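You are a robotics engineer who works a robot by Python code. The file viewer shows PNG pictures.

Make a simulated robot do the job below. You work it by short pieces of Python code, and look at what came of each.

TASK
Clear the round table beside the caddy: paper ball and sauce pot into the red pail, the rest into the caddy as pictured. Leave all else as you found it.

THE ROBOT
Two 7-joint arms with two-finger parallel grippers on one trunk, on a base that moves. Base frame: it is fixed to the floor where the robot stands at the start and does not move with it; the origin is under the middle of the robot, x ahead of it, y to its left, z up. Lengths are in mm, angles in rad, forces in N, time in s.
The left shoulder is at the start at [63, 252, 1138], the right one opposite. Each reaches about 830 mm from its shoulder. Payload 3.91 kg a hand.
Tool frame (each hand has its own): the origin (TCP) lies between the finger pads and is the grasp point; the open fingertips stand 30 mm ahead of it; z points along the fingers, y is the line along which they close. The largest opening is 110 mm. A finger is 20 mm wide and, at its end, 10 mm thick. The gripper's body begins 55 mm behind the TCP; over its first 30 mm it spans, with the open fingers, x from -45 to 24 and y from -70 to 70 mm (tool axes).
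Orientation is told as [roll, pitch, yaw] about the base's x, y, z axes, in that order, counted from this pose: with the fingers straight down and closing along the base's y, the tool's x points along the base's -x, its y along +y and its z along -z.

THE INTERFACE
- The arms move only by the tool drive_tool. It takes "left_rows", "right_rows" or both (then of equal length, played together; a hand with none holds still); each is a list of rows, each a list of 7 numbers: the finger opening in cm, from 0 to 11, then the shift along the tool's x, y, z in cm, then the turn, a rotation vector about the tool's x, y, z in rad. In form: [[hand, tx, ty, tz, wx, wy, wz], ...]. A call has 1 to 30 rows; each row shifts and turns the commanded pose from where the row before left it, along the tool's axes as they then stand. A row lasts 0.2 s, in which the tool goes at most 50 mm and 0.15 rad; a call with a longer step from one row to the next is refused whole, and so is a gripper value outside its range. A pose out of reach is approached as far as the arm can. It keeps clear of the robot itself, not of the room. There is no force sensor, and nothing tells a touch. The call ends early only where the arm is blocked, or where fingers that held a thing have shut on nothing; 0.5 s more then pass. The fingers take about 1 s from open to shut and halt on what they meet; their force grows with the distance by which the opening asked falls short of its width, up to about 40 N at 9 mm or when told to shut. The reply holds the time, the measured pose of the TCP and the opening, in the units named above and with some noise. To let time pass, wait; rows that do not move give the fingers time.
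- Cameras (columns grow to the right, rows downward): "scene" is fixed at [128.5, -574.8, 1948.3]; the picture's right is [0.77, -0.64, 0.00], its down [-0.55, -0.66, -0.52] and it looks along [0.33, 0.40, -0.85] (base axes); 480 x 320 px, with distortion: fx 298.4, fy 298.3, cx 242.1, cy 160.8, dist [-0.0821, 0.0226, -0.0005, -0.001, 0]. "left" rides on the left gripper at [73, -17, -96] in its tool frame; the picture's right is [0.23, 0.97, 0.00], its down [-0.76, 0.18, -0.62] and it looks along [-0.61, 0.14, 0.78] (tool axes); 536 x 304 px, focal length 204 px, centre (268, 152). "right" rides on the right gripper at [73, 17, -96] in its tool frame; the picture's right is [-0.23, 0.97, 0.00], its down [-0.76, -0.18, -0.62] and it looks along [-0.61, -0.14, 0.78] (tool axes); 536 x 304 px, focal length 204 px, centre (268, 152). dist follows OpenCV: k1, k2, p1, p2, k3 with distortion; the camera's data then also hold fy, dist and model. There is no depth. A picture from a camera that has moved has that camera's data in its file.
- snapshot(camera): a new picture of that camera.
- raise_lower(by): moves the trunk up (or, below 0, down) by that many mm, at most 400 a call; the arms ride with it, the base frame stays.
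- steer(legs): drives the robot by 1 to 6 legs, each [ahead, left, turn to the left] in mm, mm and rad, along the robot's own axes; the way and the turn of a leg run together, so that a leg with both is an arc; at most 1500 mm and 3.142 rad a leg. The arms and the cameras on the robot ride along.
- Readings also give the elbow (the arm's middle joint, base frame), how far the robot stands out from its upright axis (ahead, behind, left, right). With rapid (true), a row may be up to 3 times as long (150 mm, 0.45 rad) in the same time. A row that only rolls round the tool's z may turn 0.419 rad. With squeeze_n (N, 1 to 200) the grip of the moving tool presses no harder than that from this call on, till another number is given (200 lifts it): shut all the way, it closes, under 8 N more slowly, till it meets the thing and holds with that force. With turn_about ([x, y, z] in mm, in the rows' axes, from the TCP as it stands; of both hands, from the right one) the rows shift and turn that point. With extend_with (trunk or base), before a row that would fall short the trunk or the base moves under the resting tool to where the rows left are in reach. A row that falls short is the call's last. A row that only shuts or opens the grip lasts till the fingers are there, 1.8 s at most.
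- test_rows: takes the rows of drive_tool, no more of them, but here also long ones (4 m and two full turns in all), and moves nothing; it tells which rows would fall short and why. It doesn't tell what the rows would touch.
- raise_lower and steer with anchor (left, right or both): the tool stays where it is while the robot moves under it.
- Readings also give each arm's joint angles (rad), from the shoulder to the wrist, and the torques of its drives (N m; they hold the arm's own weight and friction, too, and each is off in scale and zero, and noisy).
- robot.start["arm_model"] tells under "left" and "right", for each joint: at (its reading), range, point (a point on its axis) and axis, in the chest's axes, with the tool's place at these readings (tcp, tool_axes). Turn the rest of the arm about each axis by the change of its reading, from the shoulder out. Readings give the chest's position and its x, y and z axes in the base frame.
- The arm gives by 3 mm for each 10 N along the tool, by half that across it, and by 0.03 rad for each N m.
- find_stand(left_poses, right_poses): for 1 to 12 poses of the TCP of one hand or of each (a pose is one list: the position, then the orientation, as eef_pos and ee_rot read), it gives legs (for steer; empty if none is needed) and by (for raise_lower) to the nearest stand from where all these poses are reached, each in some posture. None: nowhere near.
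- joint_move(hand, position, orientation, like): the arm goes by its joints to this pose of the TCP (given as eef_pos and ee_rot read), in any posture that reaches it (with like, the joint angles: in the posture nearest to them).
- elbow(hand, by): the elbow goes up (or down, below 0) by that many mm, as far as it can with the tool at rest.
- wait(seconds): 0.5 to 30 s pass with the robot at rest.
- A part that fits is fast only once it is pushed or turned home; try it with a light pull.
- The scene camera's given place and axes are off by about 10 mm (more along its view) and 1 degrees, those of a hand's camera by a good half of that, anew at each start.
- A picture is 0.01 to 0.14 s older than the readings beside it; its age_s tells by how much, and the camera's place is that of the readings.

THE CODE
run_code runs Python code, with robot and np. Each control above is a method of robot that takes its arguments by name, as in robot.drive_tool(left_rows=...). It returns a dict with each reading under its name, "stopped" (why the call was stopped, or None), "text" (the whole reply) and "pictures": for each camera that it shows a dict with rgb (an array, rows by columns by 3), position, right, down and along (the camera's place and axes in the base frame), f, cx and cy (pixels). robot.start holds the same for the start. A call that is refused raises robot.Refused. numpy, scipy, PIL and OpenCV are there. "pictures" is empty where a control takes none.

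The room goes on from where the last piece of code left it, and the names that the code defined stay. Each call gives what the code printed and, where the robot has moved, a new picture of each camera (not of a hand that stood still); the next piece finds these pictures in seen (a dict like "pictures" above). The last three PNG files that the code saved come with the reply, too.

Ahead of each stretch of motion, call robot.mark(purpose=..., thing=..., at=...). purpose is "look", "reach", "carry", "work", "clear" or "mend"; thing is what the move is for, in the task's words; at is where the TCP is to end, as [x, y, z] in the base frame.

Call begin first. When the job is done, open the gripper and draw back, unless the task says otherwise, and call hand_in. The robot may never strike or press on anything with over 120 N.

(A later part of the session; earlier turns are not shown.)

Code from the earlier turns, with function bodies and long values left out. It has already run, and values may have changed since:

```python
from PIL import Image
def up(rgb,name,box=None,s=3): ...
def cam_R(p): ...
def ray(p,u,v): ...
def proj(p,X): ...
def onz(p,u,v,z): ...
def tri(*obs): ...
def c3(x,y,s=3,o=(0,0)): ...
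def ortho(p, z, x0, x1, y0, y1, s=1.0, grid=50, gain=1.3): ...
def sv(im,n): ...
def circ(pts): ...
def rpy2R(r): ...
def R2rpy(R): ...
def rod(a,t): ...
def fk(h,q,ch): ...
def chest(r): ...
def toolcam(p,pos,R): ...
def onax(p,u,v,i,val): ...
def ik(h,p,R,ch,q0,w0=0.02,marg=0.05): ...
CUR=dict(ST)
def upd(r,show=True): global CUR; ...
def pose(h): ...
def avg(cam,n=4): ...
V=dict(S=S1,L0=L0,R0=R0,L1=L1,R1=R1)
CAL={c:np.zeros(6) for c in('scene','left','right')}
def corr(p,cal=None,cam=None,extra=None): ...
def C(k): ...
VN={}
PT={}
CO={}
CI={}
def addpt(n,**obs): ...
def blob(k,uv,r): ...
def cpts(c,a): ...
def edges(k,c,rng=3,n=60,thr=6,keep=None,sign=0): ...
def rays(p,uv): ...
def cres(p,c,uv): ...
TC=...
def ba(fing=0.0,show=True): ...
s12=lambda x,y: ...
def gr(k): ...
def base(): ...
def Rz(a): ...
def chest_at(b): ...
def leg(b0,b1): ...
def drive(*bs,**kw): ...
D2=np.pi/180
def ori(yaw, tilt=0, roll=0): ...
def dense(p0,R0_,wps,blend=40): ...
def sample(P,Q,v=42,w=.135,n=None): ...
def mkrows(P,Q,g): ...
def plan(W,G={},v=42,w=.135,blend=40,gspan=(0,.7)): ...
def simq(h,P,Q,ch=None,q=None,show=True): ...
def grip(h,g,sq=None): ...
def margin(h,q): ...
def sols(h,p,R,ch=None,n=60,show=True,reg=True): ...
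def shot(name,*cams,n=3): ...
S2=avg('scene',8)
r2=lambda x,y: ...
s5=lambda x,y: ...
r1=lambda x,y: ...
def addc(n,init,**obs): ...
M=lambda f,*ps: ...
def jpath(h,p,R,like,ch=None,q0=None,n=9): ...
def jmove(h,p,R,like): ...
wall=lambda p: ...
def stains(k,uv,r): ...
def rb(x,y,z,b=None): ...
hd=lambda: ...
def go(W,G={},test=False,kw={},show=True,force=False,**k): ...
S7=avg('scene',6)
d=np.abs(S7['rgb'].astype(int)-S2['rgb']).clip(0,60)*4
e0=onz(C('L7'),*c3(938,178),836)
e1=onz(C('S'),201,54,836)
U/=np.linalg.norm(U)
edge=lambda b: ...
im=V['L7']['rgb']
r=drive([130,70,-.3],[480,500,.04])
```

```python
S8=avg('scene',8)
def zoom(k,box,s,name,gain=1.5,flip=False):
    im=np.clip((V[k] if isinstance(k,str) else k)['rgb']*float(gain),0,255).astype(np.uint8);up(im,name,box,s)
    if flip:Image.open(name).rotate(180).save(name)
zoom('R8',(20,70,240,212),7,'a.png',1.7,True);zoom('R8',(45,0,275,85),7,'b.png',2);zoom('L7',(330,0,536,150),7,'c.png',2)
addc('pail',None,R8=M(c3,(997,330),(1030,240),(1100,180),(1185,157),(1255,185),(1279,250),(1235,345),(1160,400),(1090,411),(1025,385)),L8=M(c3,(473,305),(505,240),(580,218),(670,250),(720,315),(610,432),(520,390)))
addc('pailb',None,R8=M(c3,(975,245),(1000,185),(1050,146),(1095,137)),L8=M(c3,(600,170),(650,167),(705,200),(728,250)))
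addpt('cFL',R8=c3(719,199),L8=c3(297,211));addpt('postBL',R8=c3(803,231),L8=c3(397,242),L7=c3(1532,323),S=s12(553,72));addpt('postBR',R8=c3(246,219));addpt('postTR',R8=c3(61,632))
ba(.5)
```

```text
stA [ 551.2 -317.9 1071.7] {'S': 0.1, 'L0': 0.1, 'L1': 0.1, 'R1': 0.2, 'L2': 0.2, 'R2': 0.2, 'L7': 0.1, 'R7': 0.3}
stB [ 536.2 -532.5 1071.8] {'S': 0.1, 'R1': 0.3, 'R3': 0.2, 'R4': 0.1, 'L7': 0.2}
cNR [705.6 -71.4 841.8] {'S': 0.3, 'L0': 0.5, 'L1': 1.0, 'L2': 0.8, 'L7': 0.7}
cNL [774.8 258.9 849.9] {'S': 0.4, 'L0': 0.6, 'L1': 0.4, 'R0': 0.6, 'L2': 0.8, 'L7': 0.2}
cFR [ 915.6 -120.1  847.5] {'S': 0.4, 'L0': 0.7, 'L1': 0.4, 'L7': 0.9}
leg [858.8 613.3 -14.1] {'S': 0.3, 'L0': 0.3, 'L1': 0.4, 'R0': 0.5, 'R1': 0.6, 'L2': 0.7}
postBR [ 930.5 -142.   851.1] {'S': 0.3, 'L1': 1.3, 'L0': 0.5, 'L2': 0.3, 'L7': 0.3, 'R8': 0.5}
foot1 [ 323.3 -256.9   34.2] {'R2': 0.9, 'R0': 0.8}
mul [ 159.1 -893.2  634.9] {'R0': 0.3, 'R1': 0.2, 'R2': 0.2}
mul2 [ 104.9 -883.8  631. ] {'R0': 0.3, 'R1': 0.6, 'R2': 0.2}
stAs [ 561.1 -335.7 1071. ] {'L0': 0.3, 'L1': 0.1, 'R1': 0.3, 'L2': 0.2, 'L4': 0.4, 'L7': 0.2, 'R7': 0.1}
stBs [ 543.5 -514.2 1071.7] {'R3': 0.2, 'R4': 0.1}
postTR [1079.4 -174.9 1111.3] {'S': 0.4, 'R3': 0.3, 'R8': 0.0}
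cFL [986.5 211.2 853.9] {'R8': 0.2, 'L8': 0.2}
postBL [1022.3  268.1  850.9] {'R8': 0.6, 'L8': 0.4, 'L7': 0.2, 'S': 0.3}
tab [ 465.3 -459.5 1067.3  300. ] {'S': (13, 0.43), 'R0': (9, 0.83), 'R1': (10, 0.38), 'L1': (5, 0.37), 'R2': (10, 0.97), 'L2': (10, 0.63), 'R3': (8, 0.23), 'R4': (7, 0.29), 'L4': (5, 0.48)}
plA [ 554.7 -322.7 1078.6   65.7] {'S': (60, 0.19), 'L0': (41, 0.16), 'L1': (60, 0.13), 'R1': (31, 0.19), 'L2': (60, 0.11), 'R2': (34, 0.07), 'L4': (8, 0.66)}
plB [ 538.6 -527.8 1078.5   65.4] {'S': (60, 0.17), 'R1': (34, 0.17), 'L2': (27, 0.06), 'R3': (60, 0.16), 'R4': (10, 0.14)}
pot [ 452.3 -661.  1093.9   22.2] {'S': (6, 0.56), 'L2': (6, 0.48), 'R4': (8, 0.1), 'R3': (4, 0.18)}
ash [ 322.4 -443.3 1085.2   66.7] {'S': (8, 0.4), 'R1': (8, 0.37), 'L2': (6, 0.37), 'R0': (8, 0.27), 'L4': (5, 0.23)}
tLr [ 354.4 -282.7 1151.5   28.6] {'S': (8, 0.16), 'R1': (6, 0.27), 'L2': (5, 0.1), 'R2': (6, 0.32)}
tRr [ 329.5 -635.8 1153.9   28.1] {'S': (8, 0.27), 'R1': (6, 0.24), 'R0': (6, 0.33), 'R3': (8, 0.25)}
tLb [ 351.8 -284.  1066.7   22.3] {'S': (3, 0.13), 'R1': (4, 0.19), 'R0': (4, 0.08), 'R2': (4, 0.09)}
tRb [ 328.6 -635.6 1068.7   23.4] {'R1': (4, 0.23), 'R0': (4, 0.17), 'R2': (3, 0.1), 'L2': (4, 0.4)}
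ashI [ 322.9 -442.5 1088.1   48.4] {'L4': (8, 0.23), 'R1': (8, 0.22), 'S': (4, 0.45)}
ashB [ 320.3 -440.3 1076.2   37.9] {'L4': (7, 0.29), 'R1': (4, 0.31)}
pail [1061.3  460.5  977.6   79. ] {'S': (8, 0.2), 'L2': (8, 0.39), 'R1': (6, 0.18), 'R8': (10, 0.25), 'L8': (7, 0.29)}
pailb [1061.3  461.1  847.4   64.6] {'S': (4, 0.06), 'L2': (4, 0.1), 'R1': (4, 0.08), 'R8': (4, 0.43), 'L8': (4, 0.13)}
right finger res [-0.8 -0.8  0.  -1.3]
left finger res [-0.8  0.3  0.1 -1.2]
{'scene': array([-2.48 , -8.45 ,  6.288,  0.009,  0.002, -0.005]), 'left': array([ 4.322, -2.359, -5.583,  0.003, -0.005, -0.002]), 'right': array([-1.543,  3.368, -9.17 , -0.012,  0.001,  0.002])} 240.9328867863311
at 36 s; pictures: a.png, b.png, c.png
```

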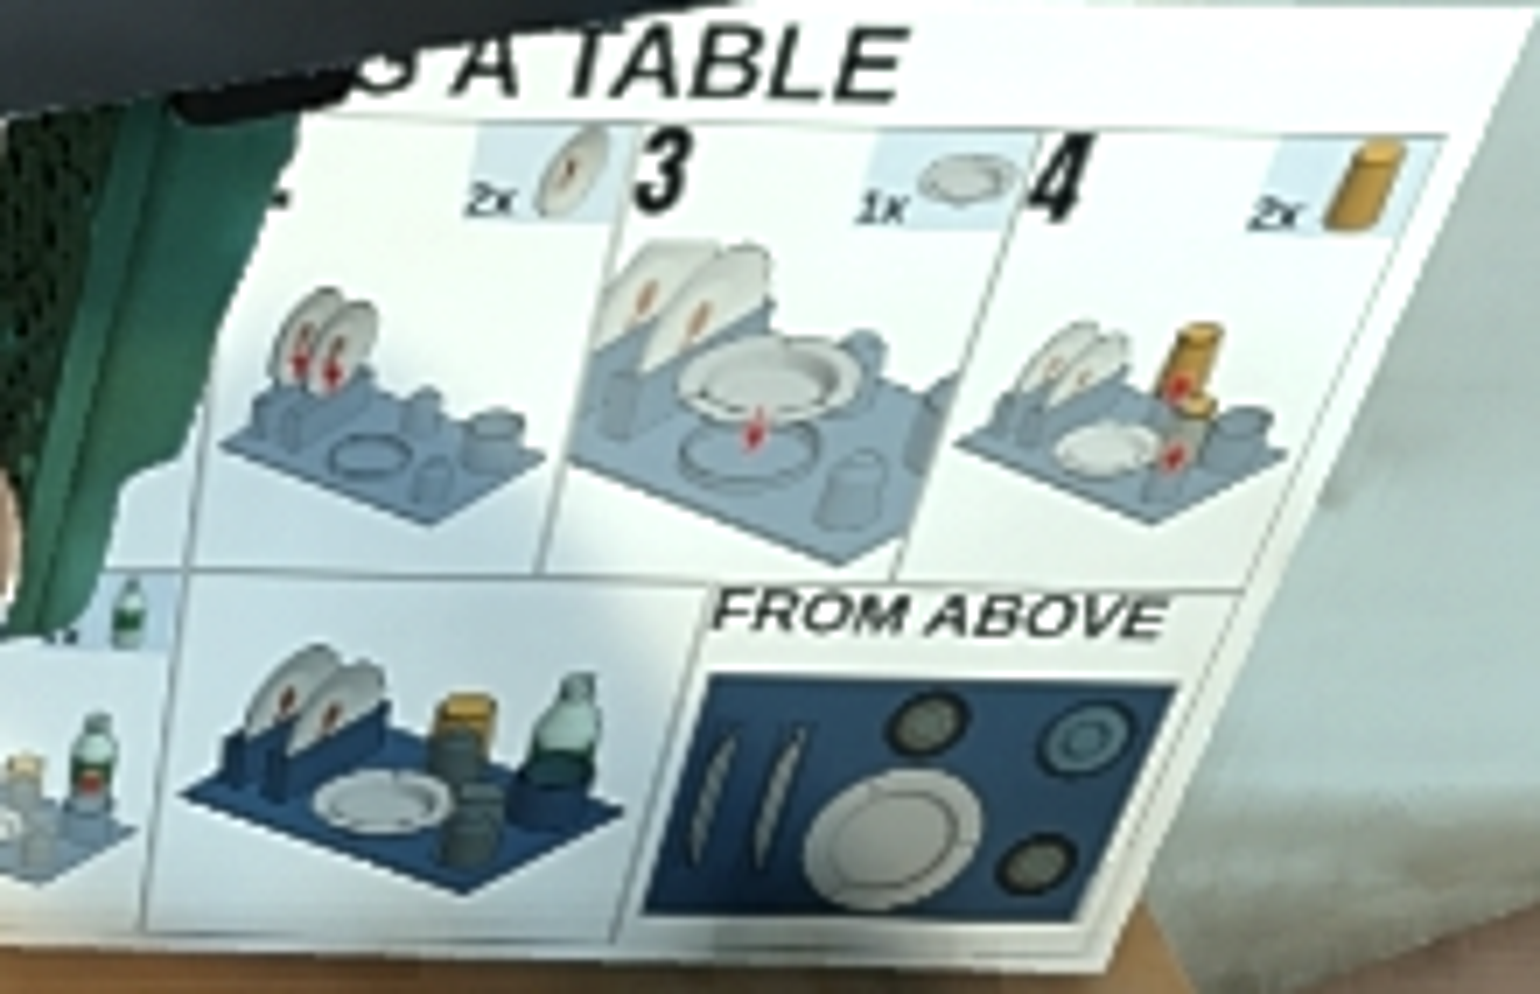

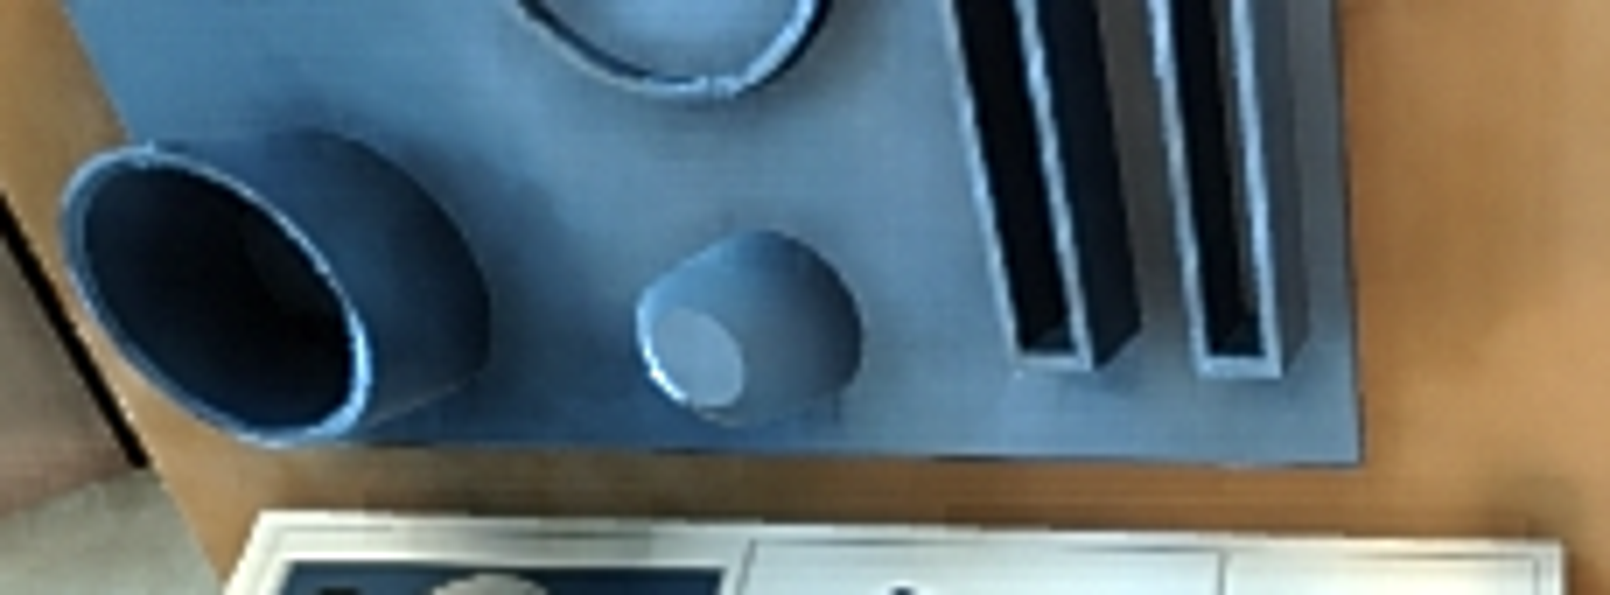

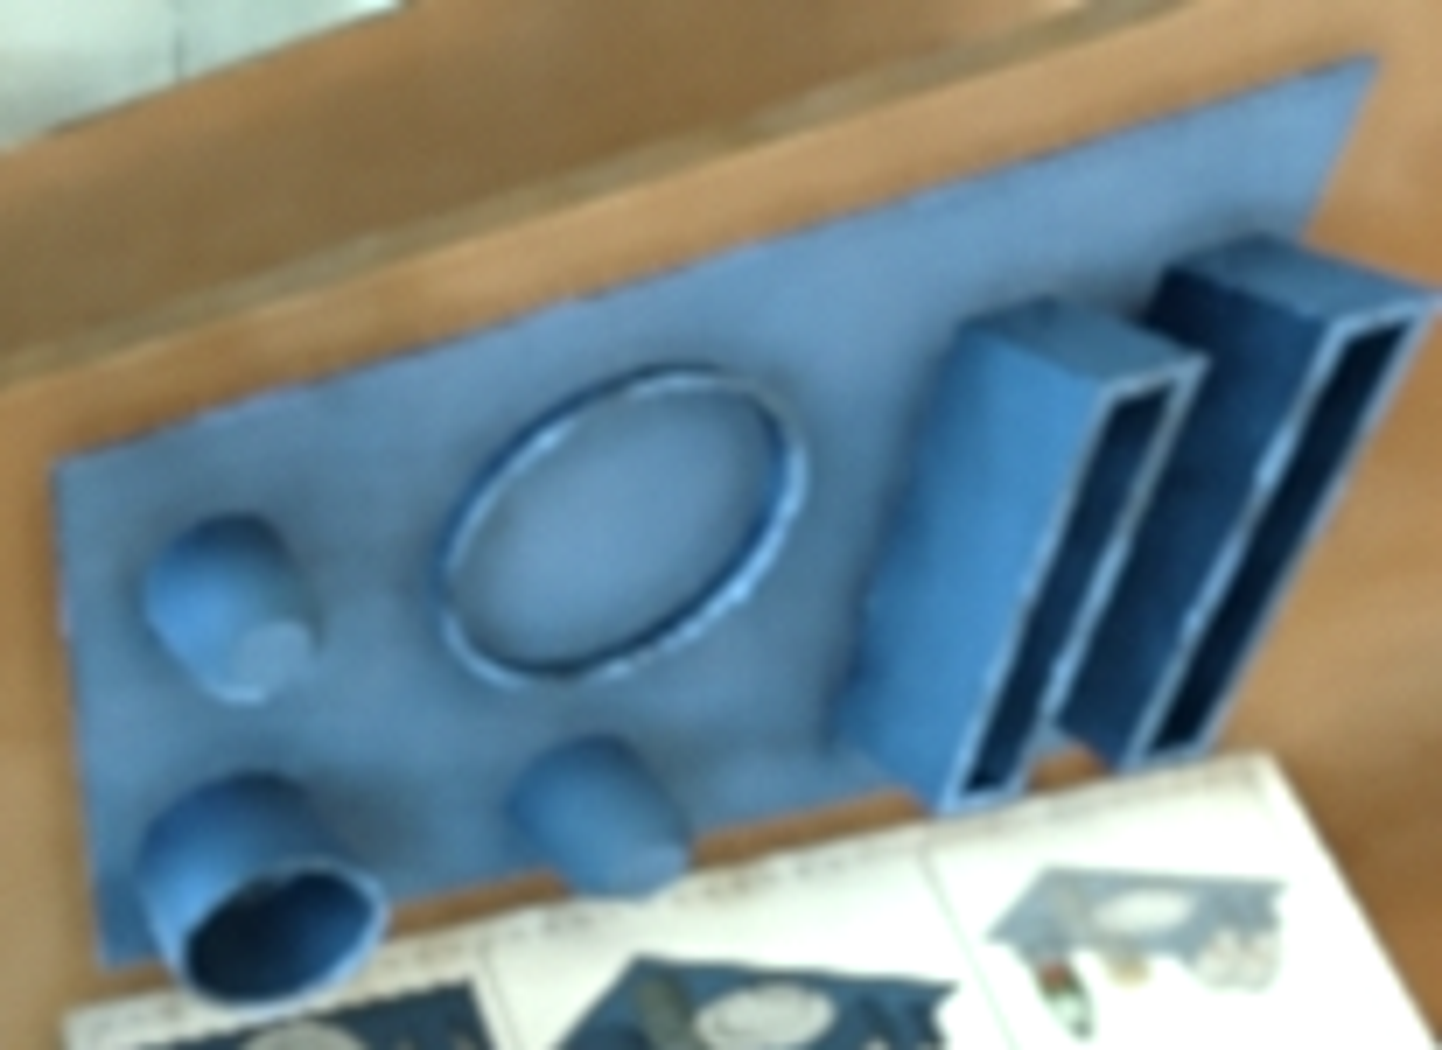

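```python
pb=np.array([1061-33*.94,460.5+33*.34,926])
robot.mark(purpose='carry',thing='paper ball',at=pb.tolist())
r=go({'left':[(pb+[0,0,150],ori(-20,3)),(pb,None)]},v=38)
robot.mark(purpose='clear',thing='paper ball',at=[900,650,1180])
grip('left',56)
r=go({'left':[(pb+[0,0,150],None),([900,660,1170],ori(-20,10))],'right':[([1000,340,1150],ori(10)),([1062,445,1075],ori(10))]},v=38)
shot('9','right');zoom('R9',(0,0,536,240),3,'a.png')
```

```text
t 38.1 stopped None base [483.8, 497.2, 0.04] chest [469.2, 497.8, 1261.7]
  left [1029.9, 468.7, 926.1] [0.002, -0.055, -0.355] gap 31.7 elb [795.5, 675.8, 1178.0] q [1.454, -0.178, -1.614, 0.667, 1.393, -1.333, 0.476]
  right [952.0, 286.1, 1221.4] [-0.001, -0.002, 0.033] gap 42.4 elb [762.6, 55.8, 1331.4] q [1.969, 0.733, -1.492, 1.642, 1.792, -1.813, 0.949]
 miss left [-0.1 -3.   0.1] 0.007 tq [18.05, -2.67, 4.78, 2.02, -0.03, 0.16, -0.09]
grip left 55.7 [1029.6, 468.6, 925.9] None
t 41.8 stopped None base [483.8, 497.2, 0.04] chest [469.4, 497.9, 1261.4]
  left [899.7, 661.0, 1170.3] [-0.002, -0.171, -0.345] gap 55.7 elb [747.2, 946.9, 1294.9] q [1.808, 0.686, -1.391, 1.946, 1.607, -1.658, 0.883]
  right [1062.3, 443.8, 1074.5] [0.001, 0.002, 0.176] gap 42.4 elb [831.2, 236.9, 1261.9] q [1.712, 0.152, -1.569, 0.942, 1.578, -1.581, 0.653]
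 miss left [-0.3  1.   0.3] 0.005 tq [15.01, -1.59, 8.04, -0.79, 0.06, -0.01, -0.17]
 miss right [ 0.3 -1.2 -0.5] 0.003 tq [19.2, -0.34, 5.75, 0.21, -0.03, 0.13, 0.06]
at 42 s; pictures: scene, right, left, a.png
```

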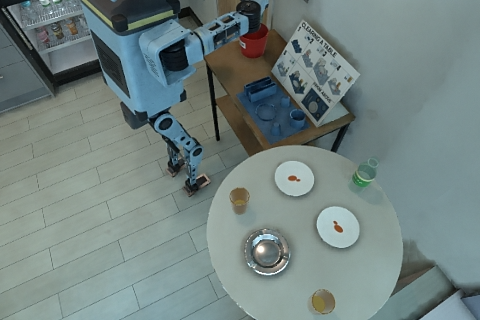

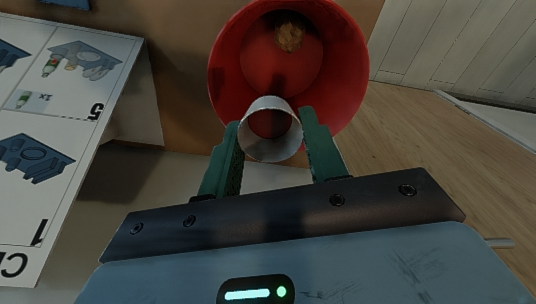

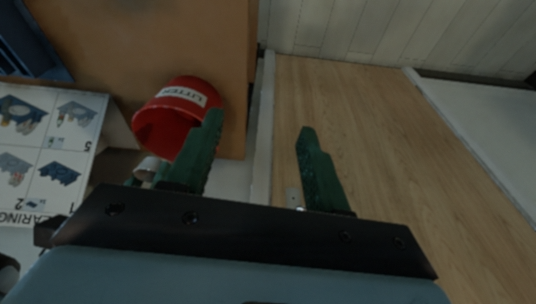

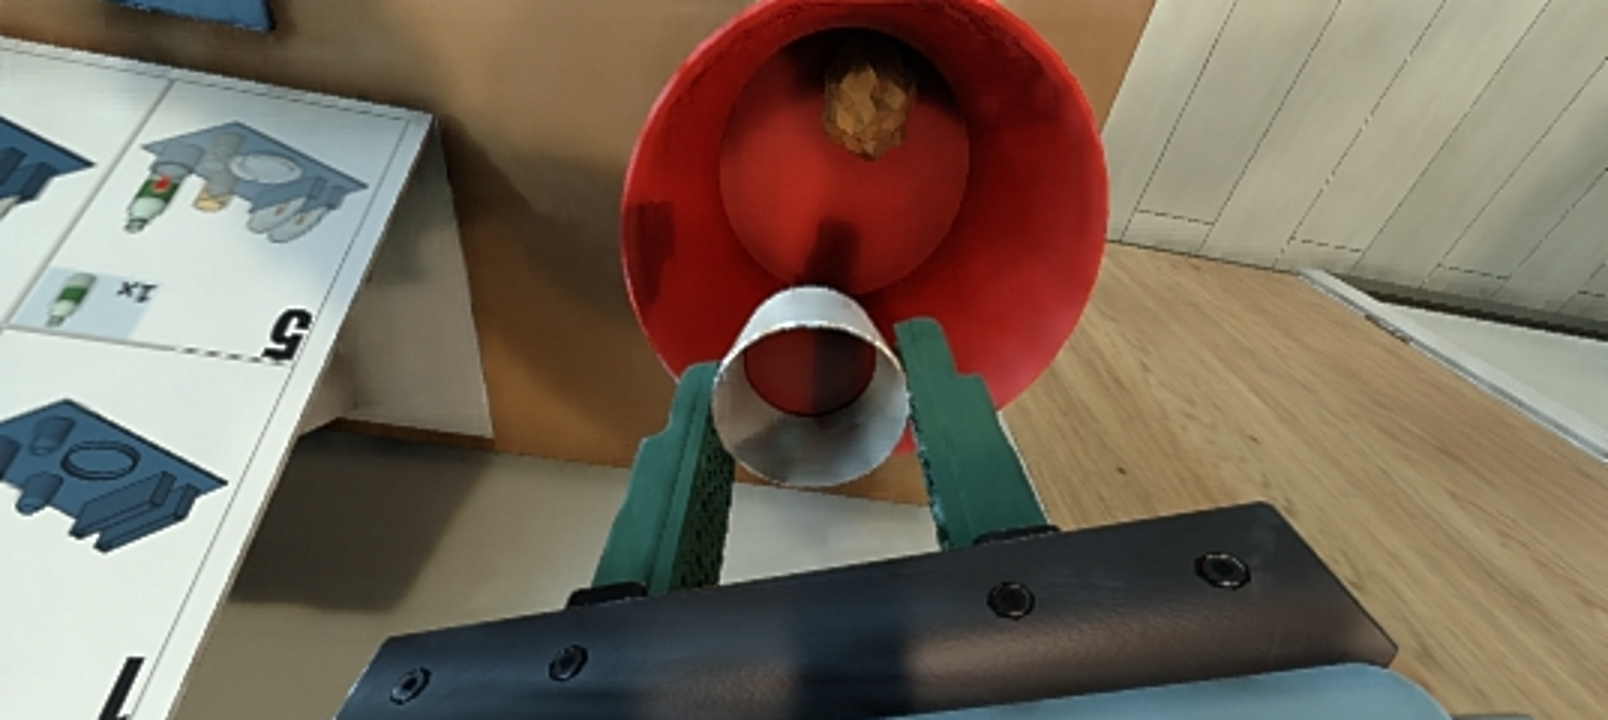

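```python
print('ball',onz(C('R9'),*c3(870,103),872))
print('rim',circ([onz(C('R9'),*c3(*p),977.6) for p in[(620,230),(655,100),(740,10),(1020,15),(1085,100),(1110,210),(1075,330),(1000,412),(675,378)]]))
print('floor',circ([onz(C('R9'),*c3(*p),853) for p in[(719,175),(760,70),(850,28),(935,70),(969,160),(930,255),(865,292),(750,260)]]))
tc=corr(TC['right'],cam='right')
for xy in[(385,637),(1270,502),(300,783),(1398,648),(310,792),(1405,680),(220,910),(1608,900)]:print(xy,onax(tc,*c3(*xy),0,24))
go({'right':[([1066,459,1030],ori(10)),([1066,459,903],ori(10))]},test=True)
```

```text
ball [1028.098  471.741  872.   ]
rim (array([1063.394,  460.808]), np.float64(80.41928433538193), np.float64(0.31045689936076015))
floor (array([1063.616,  459.829]), np.float64(61.704421117133776), np.float64(0.8221310783757435))
(385, 637) [ 24.    -50.756 -56.43 ]
(1270, 502) [ 24.     52.349 -56.859]
(300, 783) [ 24.    -49.607 -74.367]
(1398, 648) [ 24.     52.217 -74.179]
(310, 792) [ 24.    -47.612 -75.446]
(1405, 680) [ 24.     50.882 -76.825]
(220, 910) [ 24.    -49.582 -85.269]
(1608, 900) [ 24.     51.57  -91.111]
right sim err 0.0001 q [ 1.45 -0.01 -1.65  0.62  1.48 -1.32  0.52] elbow [ 818.  293. 1172.]
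6 rows: every row is in reach
at 42 s; pictures: scene
```

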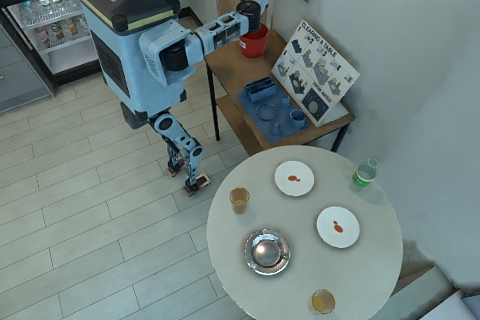

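```python
robot.mark(purpose='carry',thing='sauce pot',at=[1064,460,904])
r=go({'right':[([1064,460,1035],ori(10)),([1064,460,904],ori(10))]},v=30,blend=25)
robot.mark(purpose='clear',thing='sauce pot',at=[900,250,1230])
grip('right',58);shot('10','right');zoom('R10',(0,0,536,240),3,'a.png')
```

```text
t 43.7 stopped None base [483.8, 497.2, 0.04] chest [469.5, 497.7, 1261.4]
  left [900.0, 660.5, 1170.2] [-0.002, -0.17, -0.346] gap 55.7 elb [748.3, 947.8, 1294.7] q [1.808, 0.684, -1.393, 1.944, 1.609, -1.658, 0.883]
  right [1063.1, 461.3, 904.1] [0.001, 0.0, 0.176] gap 42.4 elb [820.7, 292.9, 1169.7] q [1.443, -0.007, -1.634, 0.639, 1.464, -1.328, 0.529]
 miss right [-0.9  1.3  0.1] 0.002 tq [18.63, -1.43, 3.88, 0.99, 0.04, 0.06, 0.15]
grip right 58.1 [1063.0, 461.2, 904.0] None
at 44 s; pictures: scene, right, a.png
```

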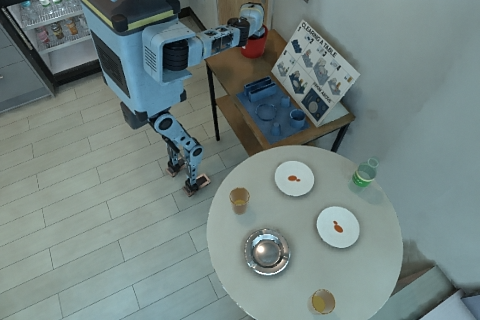

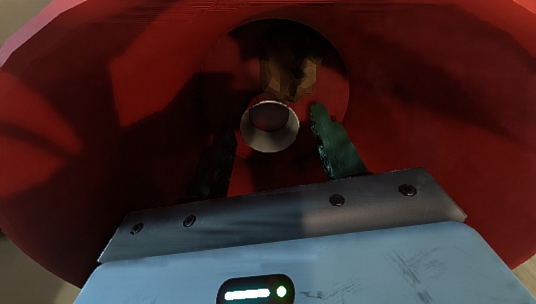

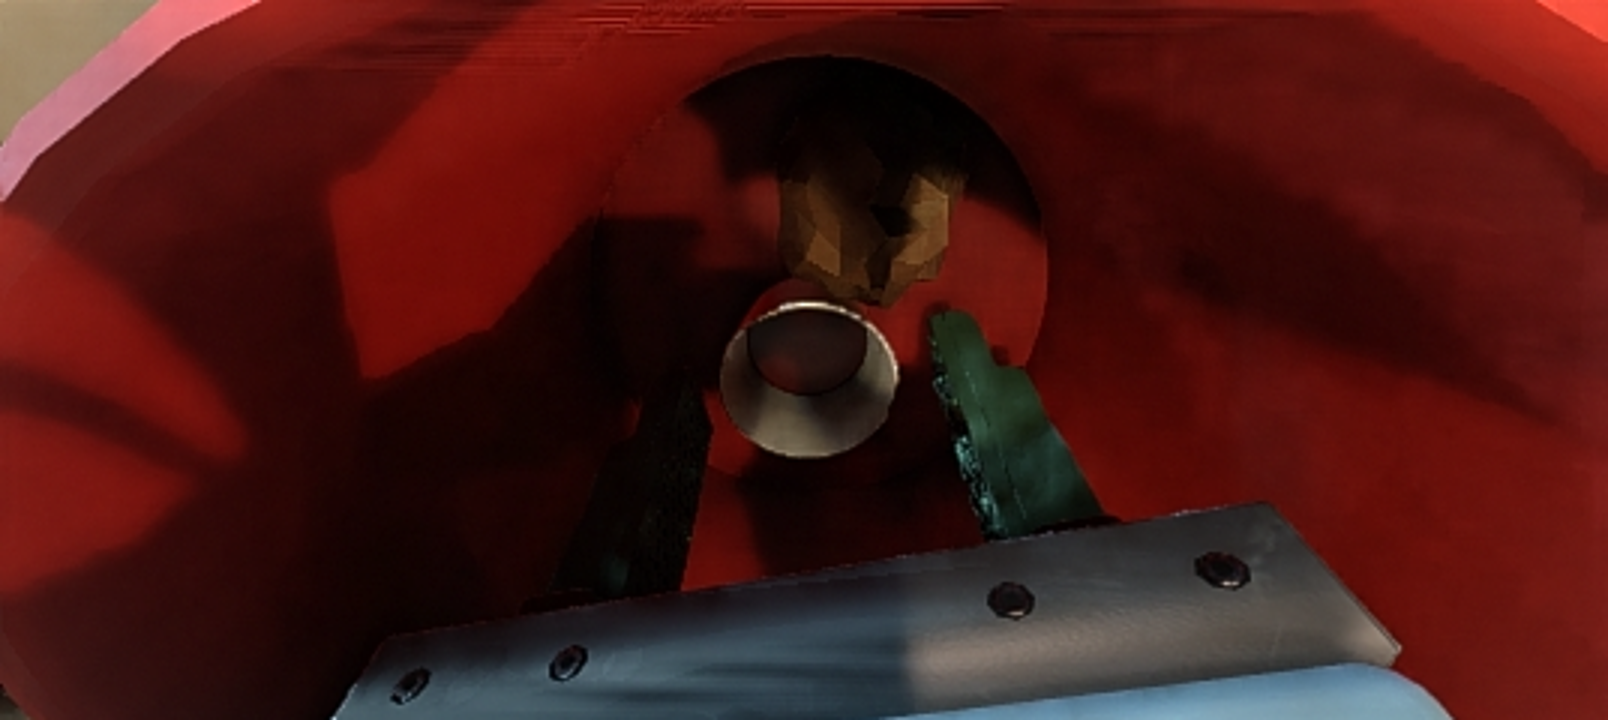

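```python
z8=lambda x,y:c3(x,y,7,(45,0));z7=lambda x,y:c3(x,y,7,(330,0))
addpt('s1fr',R8=z8(1015,372),L7=z7(938,812),S=s12(618,235));addpt('s1fl',R8=z8(1093,372),L7=z7(1025,797),S=s12(598,200))
addpt('s2fr',R8=z8(1197,378),L7=z7(1112,770),S=s12(548,160));addpt('s2fl',R8=z8(1282,378),L7=z7(1205,752),S=s12(527,128))
addpt('s1nr',L7=z7(1098,377),S=s12(303,360));addpt('s1nl',L7=z7(1208,355),S=s12(283,323))
addpt('s2nr',L7=z7(1330,322),S=s12(245,279))
addpt('peg2',R8=z8(699,356),L7=z7(650,868),S=s12(740,385));addpt('peg1',L7=z7(270,655),S=s12(617,716),L1=c3(948,570,4))
addpt('cFL',R9=c3(272,29));addpt('postBL',R9=c3(433,114))
addc('ring',[815,75,858,50],R8=M(z8,(525,3),(600,65),(700,88),(770,60),(808,5)),L7=M(z7,(445,600),(485,495),(570,420),(690,380),(775,405),(798,475),(740,590),(630,665),(520,686),(465,660)),S=M(s12,(372,550),(420,480),(500,462),(580,490),(620,560),(580,635),(500,662),(410,630)))
addc('slv',[890,-60,900,36],R8=M(z8,(68,215),(145,155),(260,200),(345,290),(362,375),(290,438),(180,390),(95,300)),L7=M(z7,(180,955),(225,888),(310,864),(382,910),(335,985),(250,1008)),S=M(s12,(783,595),(870,530),(962,595),(875,662)))
ba(.5,False)
for k in PT:
    if k[0] in'spc':print(k,PT[k].round(1))
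print({k:CI[k].round(1) for k in('ring','slv','tab','plA','plB')})
```

```text
stA [ 551.5 -318.1 1071.5]
stB [ 536.2 -532.7 1071.7]
cNR [707.  -71.5 840.4]
cNL [776.9 259.9 848.5]
cFR [ 917.3 -120.5  846.5]
postBR [ 930.8 -142.4  851.4]
stAs [ 561.3 -335.9 1070.9]
stBs [ 543.5 -514.5 1071.6]
postTR [1079.6 -175.9 1111.4]
cFL [987.5 210.6 852.2]
postBL [1023.3  267.5  851.4]
s1fr [932.5 136.4 907.6]
s1fl [936.4 157.8 910.5]
s2fr [943.4 183.8 906.3]
s2fl [947.8 206.5 907.8]
s1nr [785.5 160.7 916.4]
s1nl [796.4 186.7 912. ]
s2nr [791.9 201.6 924.8]
peg2 [912.5  54.3 905.8]
peg1 [761.5 -38.4 909.6]
{'ring': array([815.2,  74.9, 856.4,  50.2]), 'slv': array([876.5, -60. , 908.6,  33.2]), 'tab': array([ 465.5, -459.7, 1067. ,  300.1]), 'plA': array([ 555. , -322.9, 1078.3,   65.7]), 'plB': array([ 538.6, -528.1, 1078.3,   65.4])}
at 44 s; pictures: none, as the robot has not moved
```

```python
def best(h,p,R,ch):
    b=(-1,None)
    for sw in(-1.7,-1.3,-.9,-.5):
        for q5 in(.6,1.8):
            q,e=ik(h,np.array(p,float),R,ch,[.5-sw*.7,.5,sw,1.4,q5,-1.4,.4],marg=0)
            if e<2e-3 and q[5]<0 and q[1]<1.5 and margin(h,q)>b[0]:b=(margin(h,q),q)
    return b
KP=[('right','pushB0',[523,-604,1101],ori(-102,0)),('right','pushB1',[587,-291,1101],ori(-102,0)),('left','pre',[634,-103,1092],ori(-105,77,90)),('left','pinch',[619,-158,1078],ori(-105,77,90)),('left','slot2up',[876,211,1070],rod(U,13*D2)@ori(-12.6)),('left','slot2',[876,211,985],rod(U,13*D2)@ori(-12.6)),('right','ash',[322,-390,1105],ori(-80,0)),('right','ring',[770,60,890],ori(0,0)),('right','tR',[329,-636,1150],ori(-80,0)),('right','bot',[705,-470,1210],ori(-40,0)),('right','slv',[877,-60,995],ori(0,0))]
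print(ori(-105,77,90),rod(U,13*D2)@ori(-12.6))
for b in([390,130,-.7],[390,130,-.9],[330,120,-.7],[330,120,-.5]):
    ch=chest_at(b);print(b,round(edge(b)),round(np.hypot(b[0]-465,b[1]+460)),round(np.hypot(b[0]-323,b[1]+257)))
    for h,n,p,R in KP:
        m,q=best(h,p,R,ch);print('  ',n,round(m,2),None if q is None else (q.round(2),fk(h,q,ch)[2][3].round()))
```

```text
[[ 0.966 -0.058 -0.252]
 [-0.259 -0.217 -0.941]
 [-0.     0.974 -0.225]] [[-0.976  0.213  0.049]
 [ 0.218  0.951  0.22 ]
 [ 0.     0.225 -0.974]]
[390, 130, -0.7] 319 595 393
   pushB0 0.45 (array([ 1.85,  0.75, -1.81,  0.8 ,  1.74, -1.55,  1.11]), array([ 300., -391., 1291.]))
   pushB1 0.55 (array([ 1.97,  0.75, -1.81,  1.9 ,  1.74, -1.46,  2.2 ]), array([ 295., -387., 1321.]))
   pre 0.15 (array([ 1.67,  0.67, -2.02,  2.36, -0.4 , -0.61,  0.2 ]), array([ 889.,  281., 1236.]))
   pinch 0.32 (array([ 1.65,  0.48, -2.  ,  2.19, -0.39, -0.63,  0.26]), array([ 875.,  220., 1230.]))
   slot2up 0.31 (array([ 1.99,  1.27, -1.91,  2.2 ,  1.56, -1.69,  1.4 ]), array([ 852.,  476., 1285.]))
   slot2 0.35 (array([ 1.82,  1.23, -2.01,  2.16,  1.39, -1.51,  1.43]), array([ 859.,  464., 1262.]))
   ash 0.01 (array([ 0.13,  1.27,  0.31,  2.22,  1.51, -2.  ,  1.28]), array([  47., -328., 1170.]))
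   ring 0.05 (array([ 1.18, -0.35, -1.54,  1.08,  1.04, -1.53,  0.73]), array([ 525., -125., 1109.]))
   tR 0.3 (array([ 1.99,  1.19, -1.74,  1.05,  1.61, -1.71,  0.54]), array([ 151., -387., 1297.]))
   bot 0.25 (array([ 1.96,  0.21, -1.72,  0.43,  1.76, -1.76,  0.22]), array([ 452., -304., 1338.]))
   slv -1 None
[390, 130, -0.9] 319 595 393
   pushB0 -1 None
   pushB1 0.57 (array([ 1.94,  0.47, -1.79,  1.69,  1.77, -1.44,  2.05]), array([ 285., -345., 1325.]))
   pre 0.01 (array([ 1.67,  0.85, -2.09,  2.51, -0.43, -0.77,  0.18]), array([ 923.,  241., 1235.]))
   pinch 0.17 (array([ 1.65,  0.66, -2.05,  2.34, -0.4 , -0.8 ,  0.24]), array([ 908.,  179., 1231.]))
   slot2up -1 None
   slot2 0.19 (array([-0.17,  1.39,  0.07,  2.33,  1.24, -1.74,  1.41]), array([ 856.,  477., 1194.]))
   ash 0.42 (array([ 1.99,  1.3 , -1.78,  2.05,  1.67, -1.59,  1.24]), array([  23., -314., 1286.]))
   ring -1 None
   tR 0.34 (array([ 1.91,  0.76, -1.76,  0.65,  1.7 , -1.66,  0.38]), array([ 194., -360., 1308.]))
   bot -1 None
   slv -1 None
[330, 120, -0.7] 376 596 377
   pushB0 0.44 (array([ 1.81,  0.51, -1.8 ,  0.49,  1.77, -1.57,  1.05]), array([ 315., -376., 1285.]))
   pushB1 0.56 (array([ 1.95,  0.57, -1.81,  1.7 ,  1.76, -1.45,  2.17]), array([ 293., -380., 1324.]))
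   pre 0.23 (array([ 1.63,  0.84, -1.94,  2.28, -0.44, -0.36,  0.21]), array([ 830.,  329., 1230.]))
   pinch 0.38 (array([ 1.61,  0.65, -1.94,  2.13, -0.44, -0.41,  0.26]), array([ 827.,  264., 1223.]))
   slot2up 0.32 (array([ 1.98,  1.27, -1.91,  2.01,  1.53, -1.69,  1.2 ]), array([ 791.,  467., 1284.]))
   slot2 0.52 (array([ 1.82,  1.24, -1.99,  1.97,  1.41, -1.49,  1.23]), array([ 798.,  456., 1262.]))
   ash 0.34 (array([ 2.02,  1.44, -1.79,  2.18,  1.66, -1.63,  1.43]), array([  15., -369., 1275.]))
   ring -1 None
   tR 0.32 (array([ 1.97,  1.07, -1.76,  1.02,  1.65, -1.68,  0.63]), array([ 129., -403., 1303.]))
   bot -1 None
   slv -1 None
[330, 120, -0.5] 376 596 377
   pushB0 0.45 (array([ 1.89,  0.99, -1.81,  1.01,  1.7 , -1.56,  1.28]), array([ 267., -431., 1291.]))
   pushB1 0.54 (array([ 1.98,  0.85, -1.83,  1.91,  1.73, -1.47,  2.3 ]), array([ 307., -418., 1317.]))
   pre 0.4 (array([ 1.5 ,  0.64, -1.76,  2.11, -0.  , -0.18, -0.26]), array([ 784.,  360., 1197.]))
   pinch 0.55 (array([ 1.49,  0.46, -1.77,  1.96, -0.09, -0.22, -0.15]), array([ 781.,  300., 1187.]))
   slot2up 0.39 (array([ 1.94,  0.94, -1.9 ,  1.81,  1.58, -1.61,  1.12]), array([ 766.,  457., 1302.]))
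   slot2 0.56 (array([ 1.8 ,  0.91, -1.97,  1.77,  1.47, -1.45,  1.15]), array([ 773.,  446., 1269.]))
   ash 0.0 (array([-0.31,  1.23,  0.78,  2.33,  1.55, -2.01,  1.45]), array([  42., -374., 1166.]))
   ring 0.07 (array([ 1.27, -0.33, -1.54,  0.87,  1.15, -1.44,  0.71]), array([ 523., -118., 1132.]))
   tR 0.23 (array([ 2.04,  1.45, -1.7 ,  1.27,  1.55, -1.78,  0.71]), array([ 116., -421., 1278.]))
   bot 0.26 (array([ 1.98,  0.42, -1.74,  0.6 ,  1.75, -1.75,  0.37]), array([ 429., -345., 1340.]))
   slv -1 None
at 44 s; pictures: none, as the robot has not moved
```

```python
B2=np.array([360,120,-.65])
def here(p,R,b1,b0=None):
    b0=base() if b0 is None else b0;D=Rz(b0[2]-b1[2]);return D@(np.array(p,float)-[b1[0],b1[1],0])+[b0[0],b0[1],0],D@R
W={'right':[([1063,461,1090],None),here([521,-395,1215],ori(-115,5),B2)],'left':[here([680,-70,1160],ori(-105,65,90),B2)]}
go(W,test=True)
rows,paths=plan(W)
for q in simq('left',*paths['left']):print(q.round(2))
```

```text
right sim err 0.0003 q [ 1.96  0.93 -1.48  1.75  1.71 -1.89  2.19] elbow [ 724.    7. 1318.]
left sim err 0.0004 q [ 1.76  0.92 -1.7   2.35  0.97 -0.42 -0.94] elbow [ 694. 1006. 1268.]
20 rows: every row is in reach
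left sim err 0.0004 q [ 1.76  0.92 -1.7   2.35  0.97 -0.42 -0.94] elbow [ 694. 1006. 1268.]
[ 1.81  0.68 -1.39  1.95  1.61 -1.66  0.89]
[ 1.81  0.69 -1.39  1.97  1.58 -1.64  0.86]
[ 1.81  0.69 -1.4   2.03  1.53 -1.61  0.8 ]
[ 1.8   0.7  -1.4   2.08  1.47 -1.58  0.73]
[ 1.8   0.71 -1.4   2.13  1.41 -1.54  0.66]
[ 1.79  0.73 -1.41  2.18  1.34 -1.5   0.59]
[ 1.79  0.74 -1.41  2.23  1.28 -1.46  0.52]
[ 1.78  0.76 -1.42  2.28  1.22 -1.41  0.44]
[ 1.76  0.78 -1.43  2.31  1.15 -1.36  0.36]
[ 1.75  0.79 -1.44  2.35  1.09 -1.3   0.27]
[ 1.74  0.81 -1.45  2.38  1.03 -1.23  0.18]
[ 1.72  0.84 -1.46  2.4   0.98 -1.16  0.09]
[ 1.7   0.86 -1.47  2.42  0.93 -1.09 -0.01]
[ 1.69  0.88 -1.49  2.43  0.89 -1.01 -0.11]
[ 1.68  0.89 -1.5   2.43  0.86 -0.92 -0.23]
[ 1.67  0.91 -1.53  2.42  0.84 -0.83 -0.34]
[ 1.67  0.92 -1.55  2.41  0.84 -0.73 -0.47]
[ 1.68  0.93 -1.59  2.4   0.86 -0.63 -0.61]
[ 1.71  0.93 -1.63  2.38  0.9  -0.53 -0.76]
[ 1.74  0.93 -1.68  2.36  0.94 -0.46 -0.88]
[ 1.76  0.92 -1.7   2.35  0.97 -0.42 -0.94]
at 44 s; pictures: scene
```

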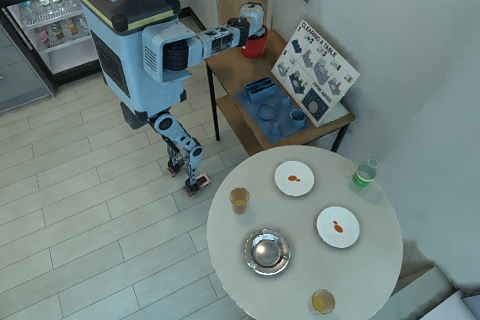

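```python
robot.mark(purpose='clear',thing='sauce pot',at=W['right'][-1][0].tolist())
r=go(W,{'left':42},gspan=(.2,.6))
shot('11','right')
robot.mark(purpose='reach',thing='first plate',at=[521,-395,1101])
r=drive([420,320,-.17],B2)
shot('12','right','left');zoom('R11',(0,0,536,240),3,'a.png');zoom('R12',(0,0,536,240),3,'b.png',1.2);zoom('L12',(0,0,536,240),3,'c.png',1.2)
```

```text
t 48.8 stopped None base [483.8, 497.2, 0.04] chest [469.1, 497.8, 1261.9]
  left [852.6, 554.8, 1160.4] [1.134, 0.001, -2.715] gap 43.9 elb [692.5, 1003.1, 1265.8] q [1.747, 0.925, -1.689, 2.342, 0.995, -0.426, -0.97]
  right [934.0, 203.3, 1215.7] [0.0, -0.089, -1.321] gap 58.1 elb [720.5, 7.6, 1326.6] q [2.004, 0.925, -1.541, 1.745, 1.73, -1.857, 2.19]
 miss right [-1.8  0.8  0.7] 0.004 tq [13.04, -2.69, 7.44, -1.5, -0.13, 0.16, 0.02]
 miss left [1.1 0.4 0.4] 0.002 tq [11.96, 0.05, 7.78, 0.86, -0.18, 0.78, -0.28]
t 53.4 stopped None base [360.8, 125.3, -0.646] chest [346.8, 132.4, 1260.4]
  left [679.1, -68.9, 1160.5] [1.135, 0.0, 2.881] gap 43.9 elb [842.6, 384.6, 1265.4] q [1.744, 0.925, -1.688, 2.344, 0.991, -0.426, -0.965]
  right [519.2, -393.2, 1215.8] [0.0, -0.088, -2.009] gap 58.1 elb [230.4, -407.7, 1326.6] q [2.004, 0.925, -1.543, 1.744, 1.73, -1.855, 2.189]
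at 53 s; pictures: scene, right, left, a.png, b.png, c.png
```

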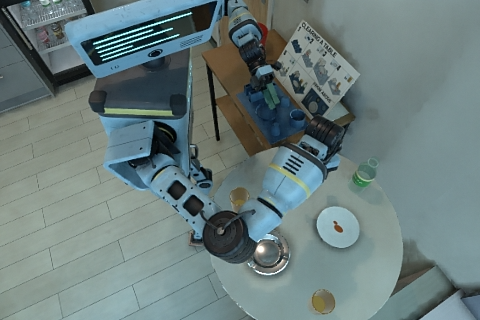

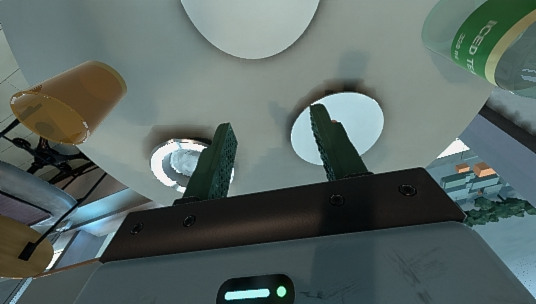

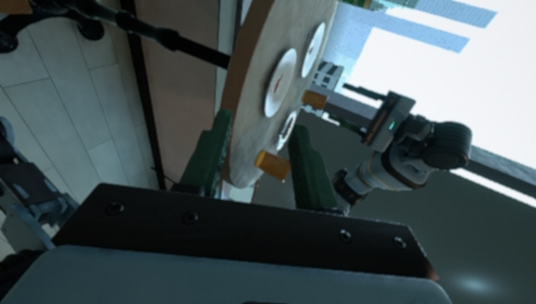

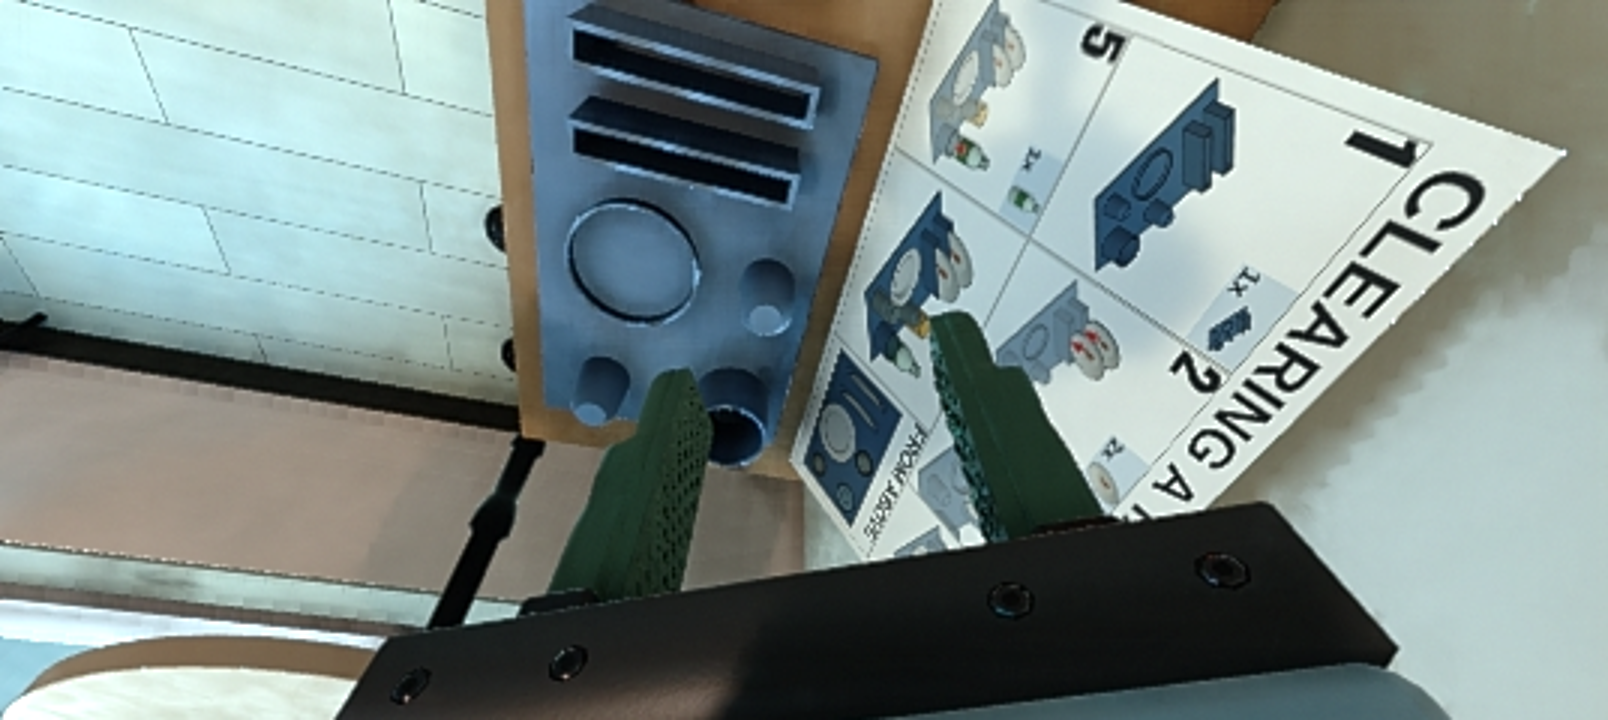

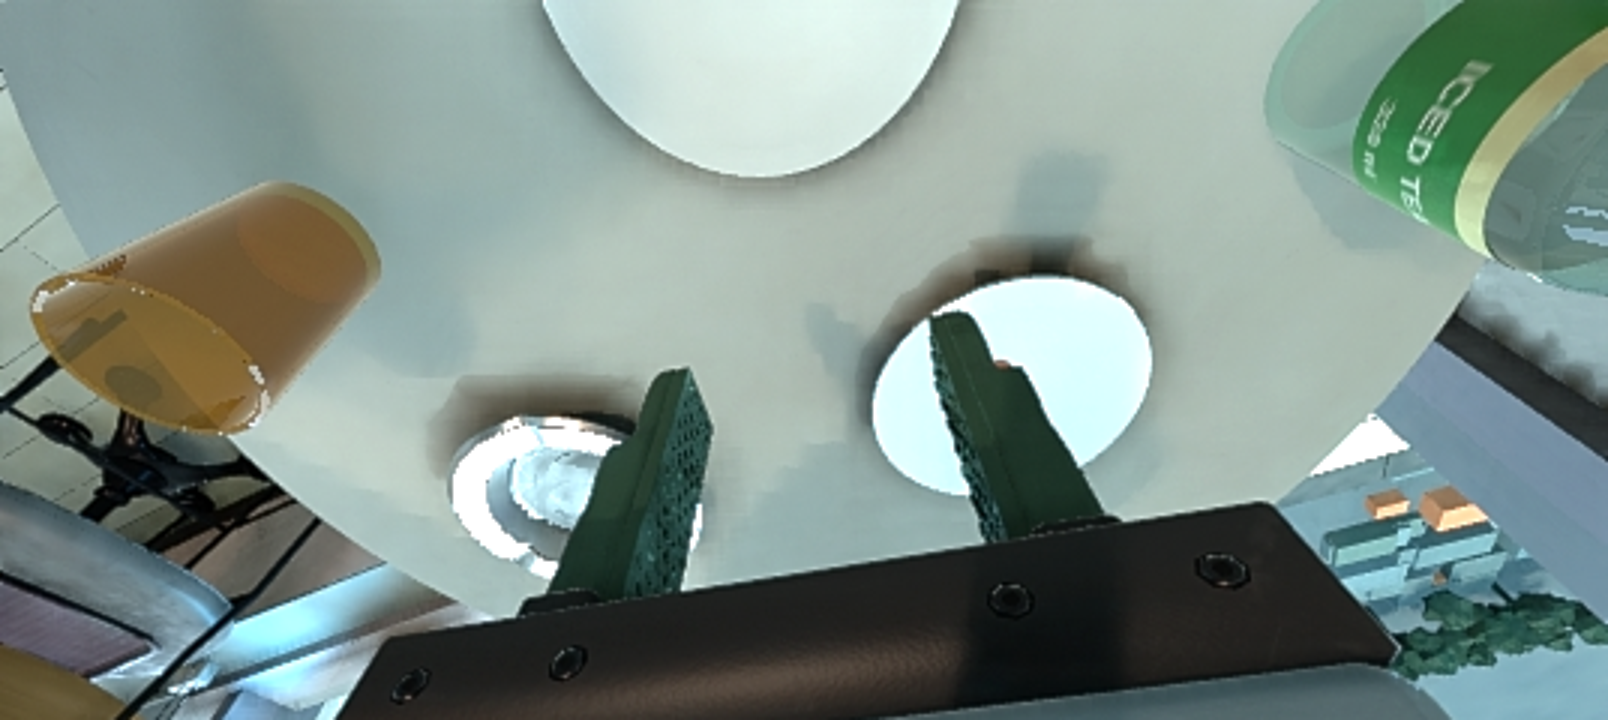

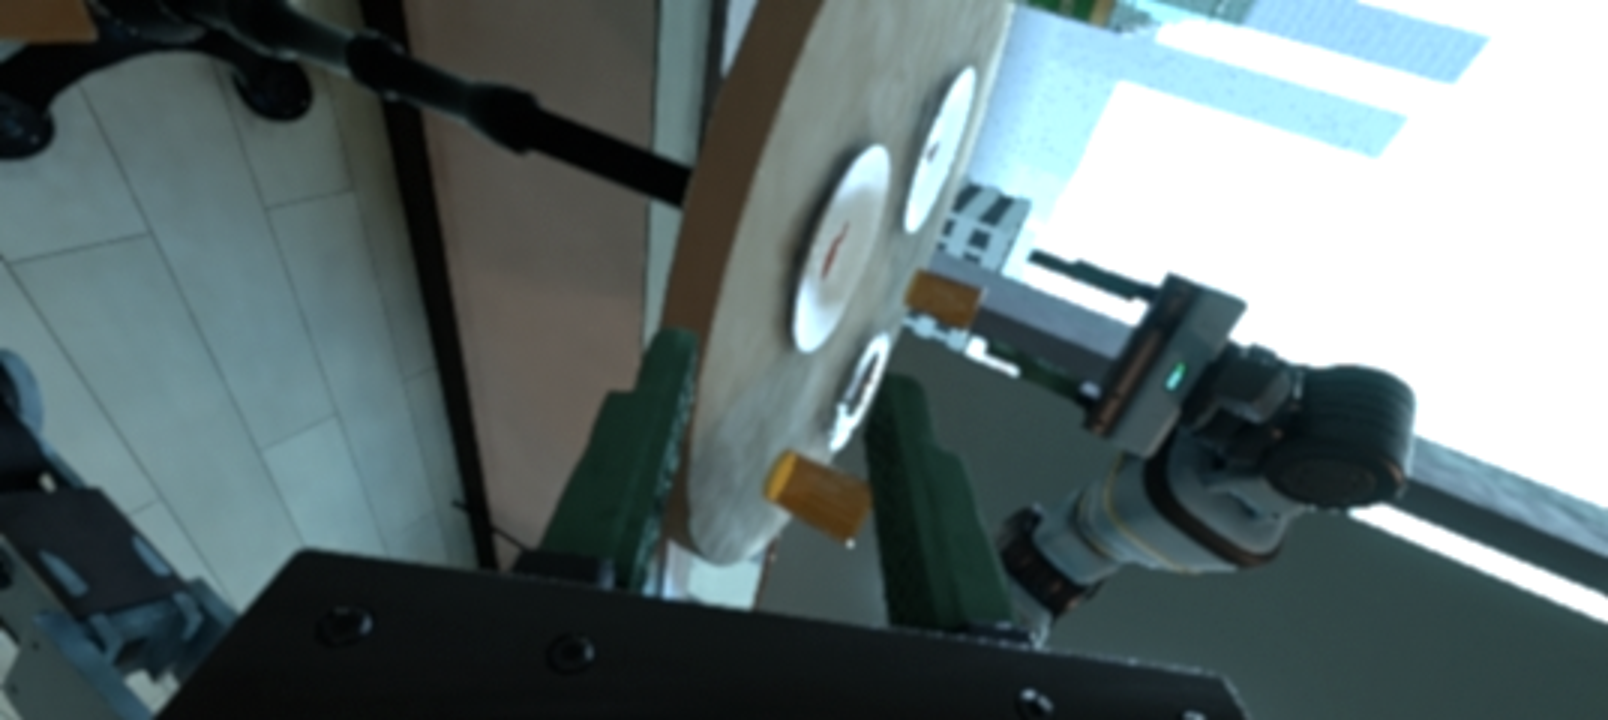

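```python
CO['plA']['R12']=edges('R12',CI['plA'],6,sign=-1,n=90)
CO['plB']['R12']=edges('R12',CI['plB'],6,sign=-1,keep=lambda u,v:(u<306 or u>332) and not(v>145 and 318<u<364))
CO['plA']['L12']=edges('L12',CI['plA'],4,sign=-1)
addc('tab',None,R12=M(c3,(8,90),(60,205),(232,443),(320,517),(455,598),(1272,502),(1370,413),(1435,337),(1485,262)),L12=M(c3,(820,3),(770,130),(735,240),(712,320),(690,470),(720,565),(765,540),(965,140),(1008,20)))
addc('tLr',None,R12=M(c3,(30,305),(70,276),(150,293),(230,345),(271,403),(215,434),(130,408),(60,358)))
addc('tLb',None,R12=M(c3,(280,182),(335,203),(372,240),(381,275)))
addpt('cFL',R11=c3(879,58));addpt('postBR',R11=c3(791,461))
ba(.5,False);print({k:CI[k].round(1) for k in('tab','plA','plB','tLr','tLb','ash')},CAL)
print(len(CO['plA']['R12']),circ([onz(corr(V['R12']),*uv,CI['plA'][2]) for uv in CO['plA']['R12']]),VN['R12'],VN['L12'])
zoom('R11',(170,0,300,160),8,'a.png',1.8)
```

```text
{'tab': array([ 464.3, -459.7, 1067.3,  299.9]), 'plA': array([ 553.3, -322.9, 1079.5,   65.5]), 'plB': array([ 536.8, -528. , 1079.4,   65.3]), 'tLr': array([ 352.8, -283.5, 1153.1,   28.6]), 'tLb': array([ 351.8, -283.9, 1067.2,   22.9]), 'ash': array([ 321.4, -443.3, 1085.9,   66.6])} {'scene': array([-4.772, -6.653,  7.181,  0.008,  0.   , -0.006]), 'left': array([ 3.441, -2.767, -6.527,  0.004, -0.005, -0.004]), 'right': array([ -1.897,   2.586, -10.217,  -0.011,   0.002,   0.   ])}
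35 (array([ 552.98 , -323.279]), np.float64(65.48055820015281), np.float64(0.07247981557264076)) [-0.104 -0.435 -0.409  0.     0.001 -0.002] [ 0.015  0.044 -0.098  0.    -0.    -0.   ]
at 53 s; pictures: a.png
```

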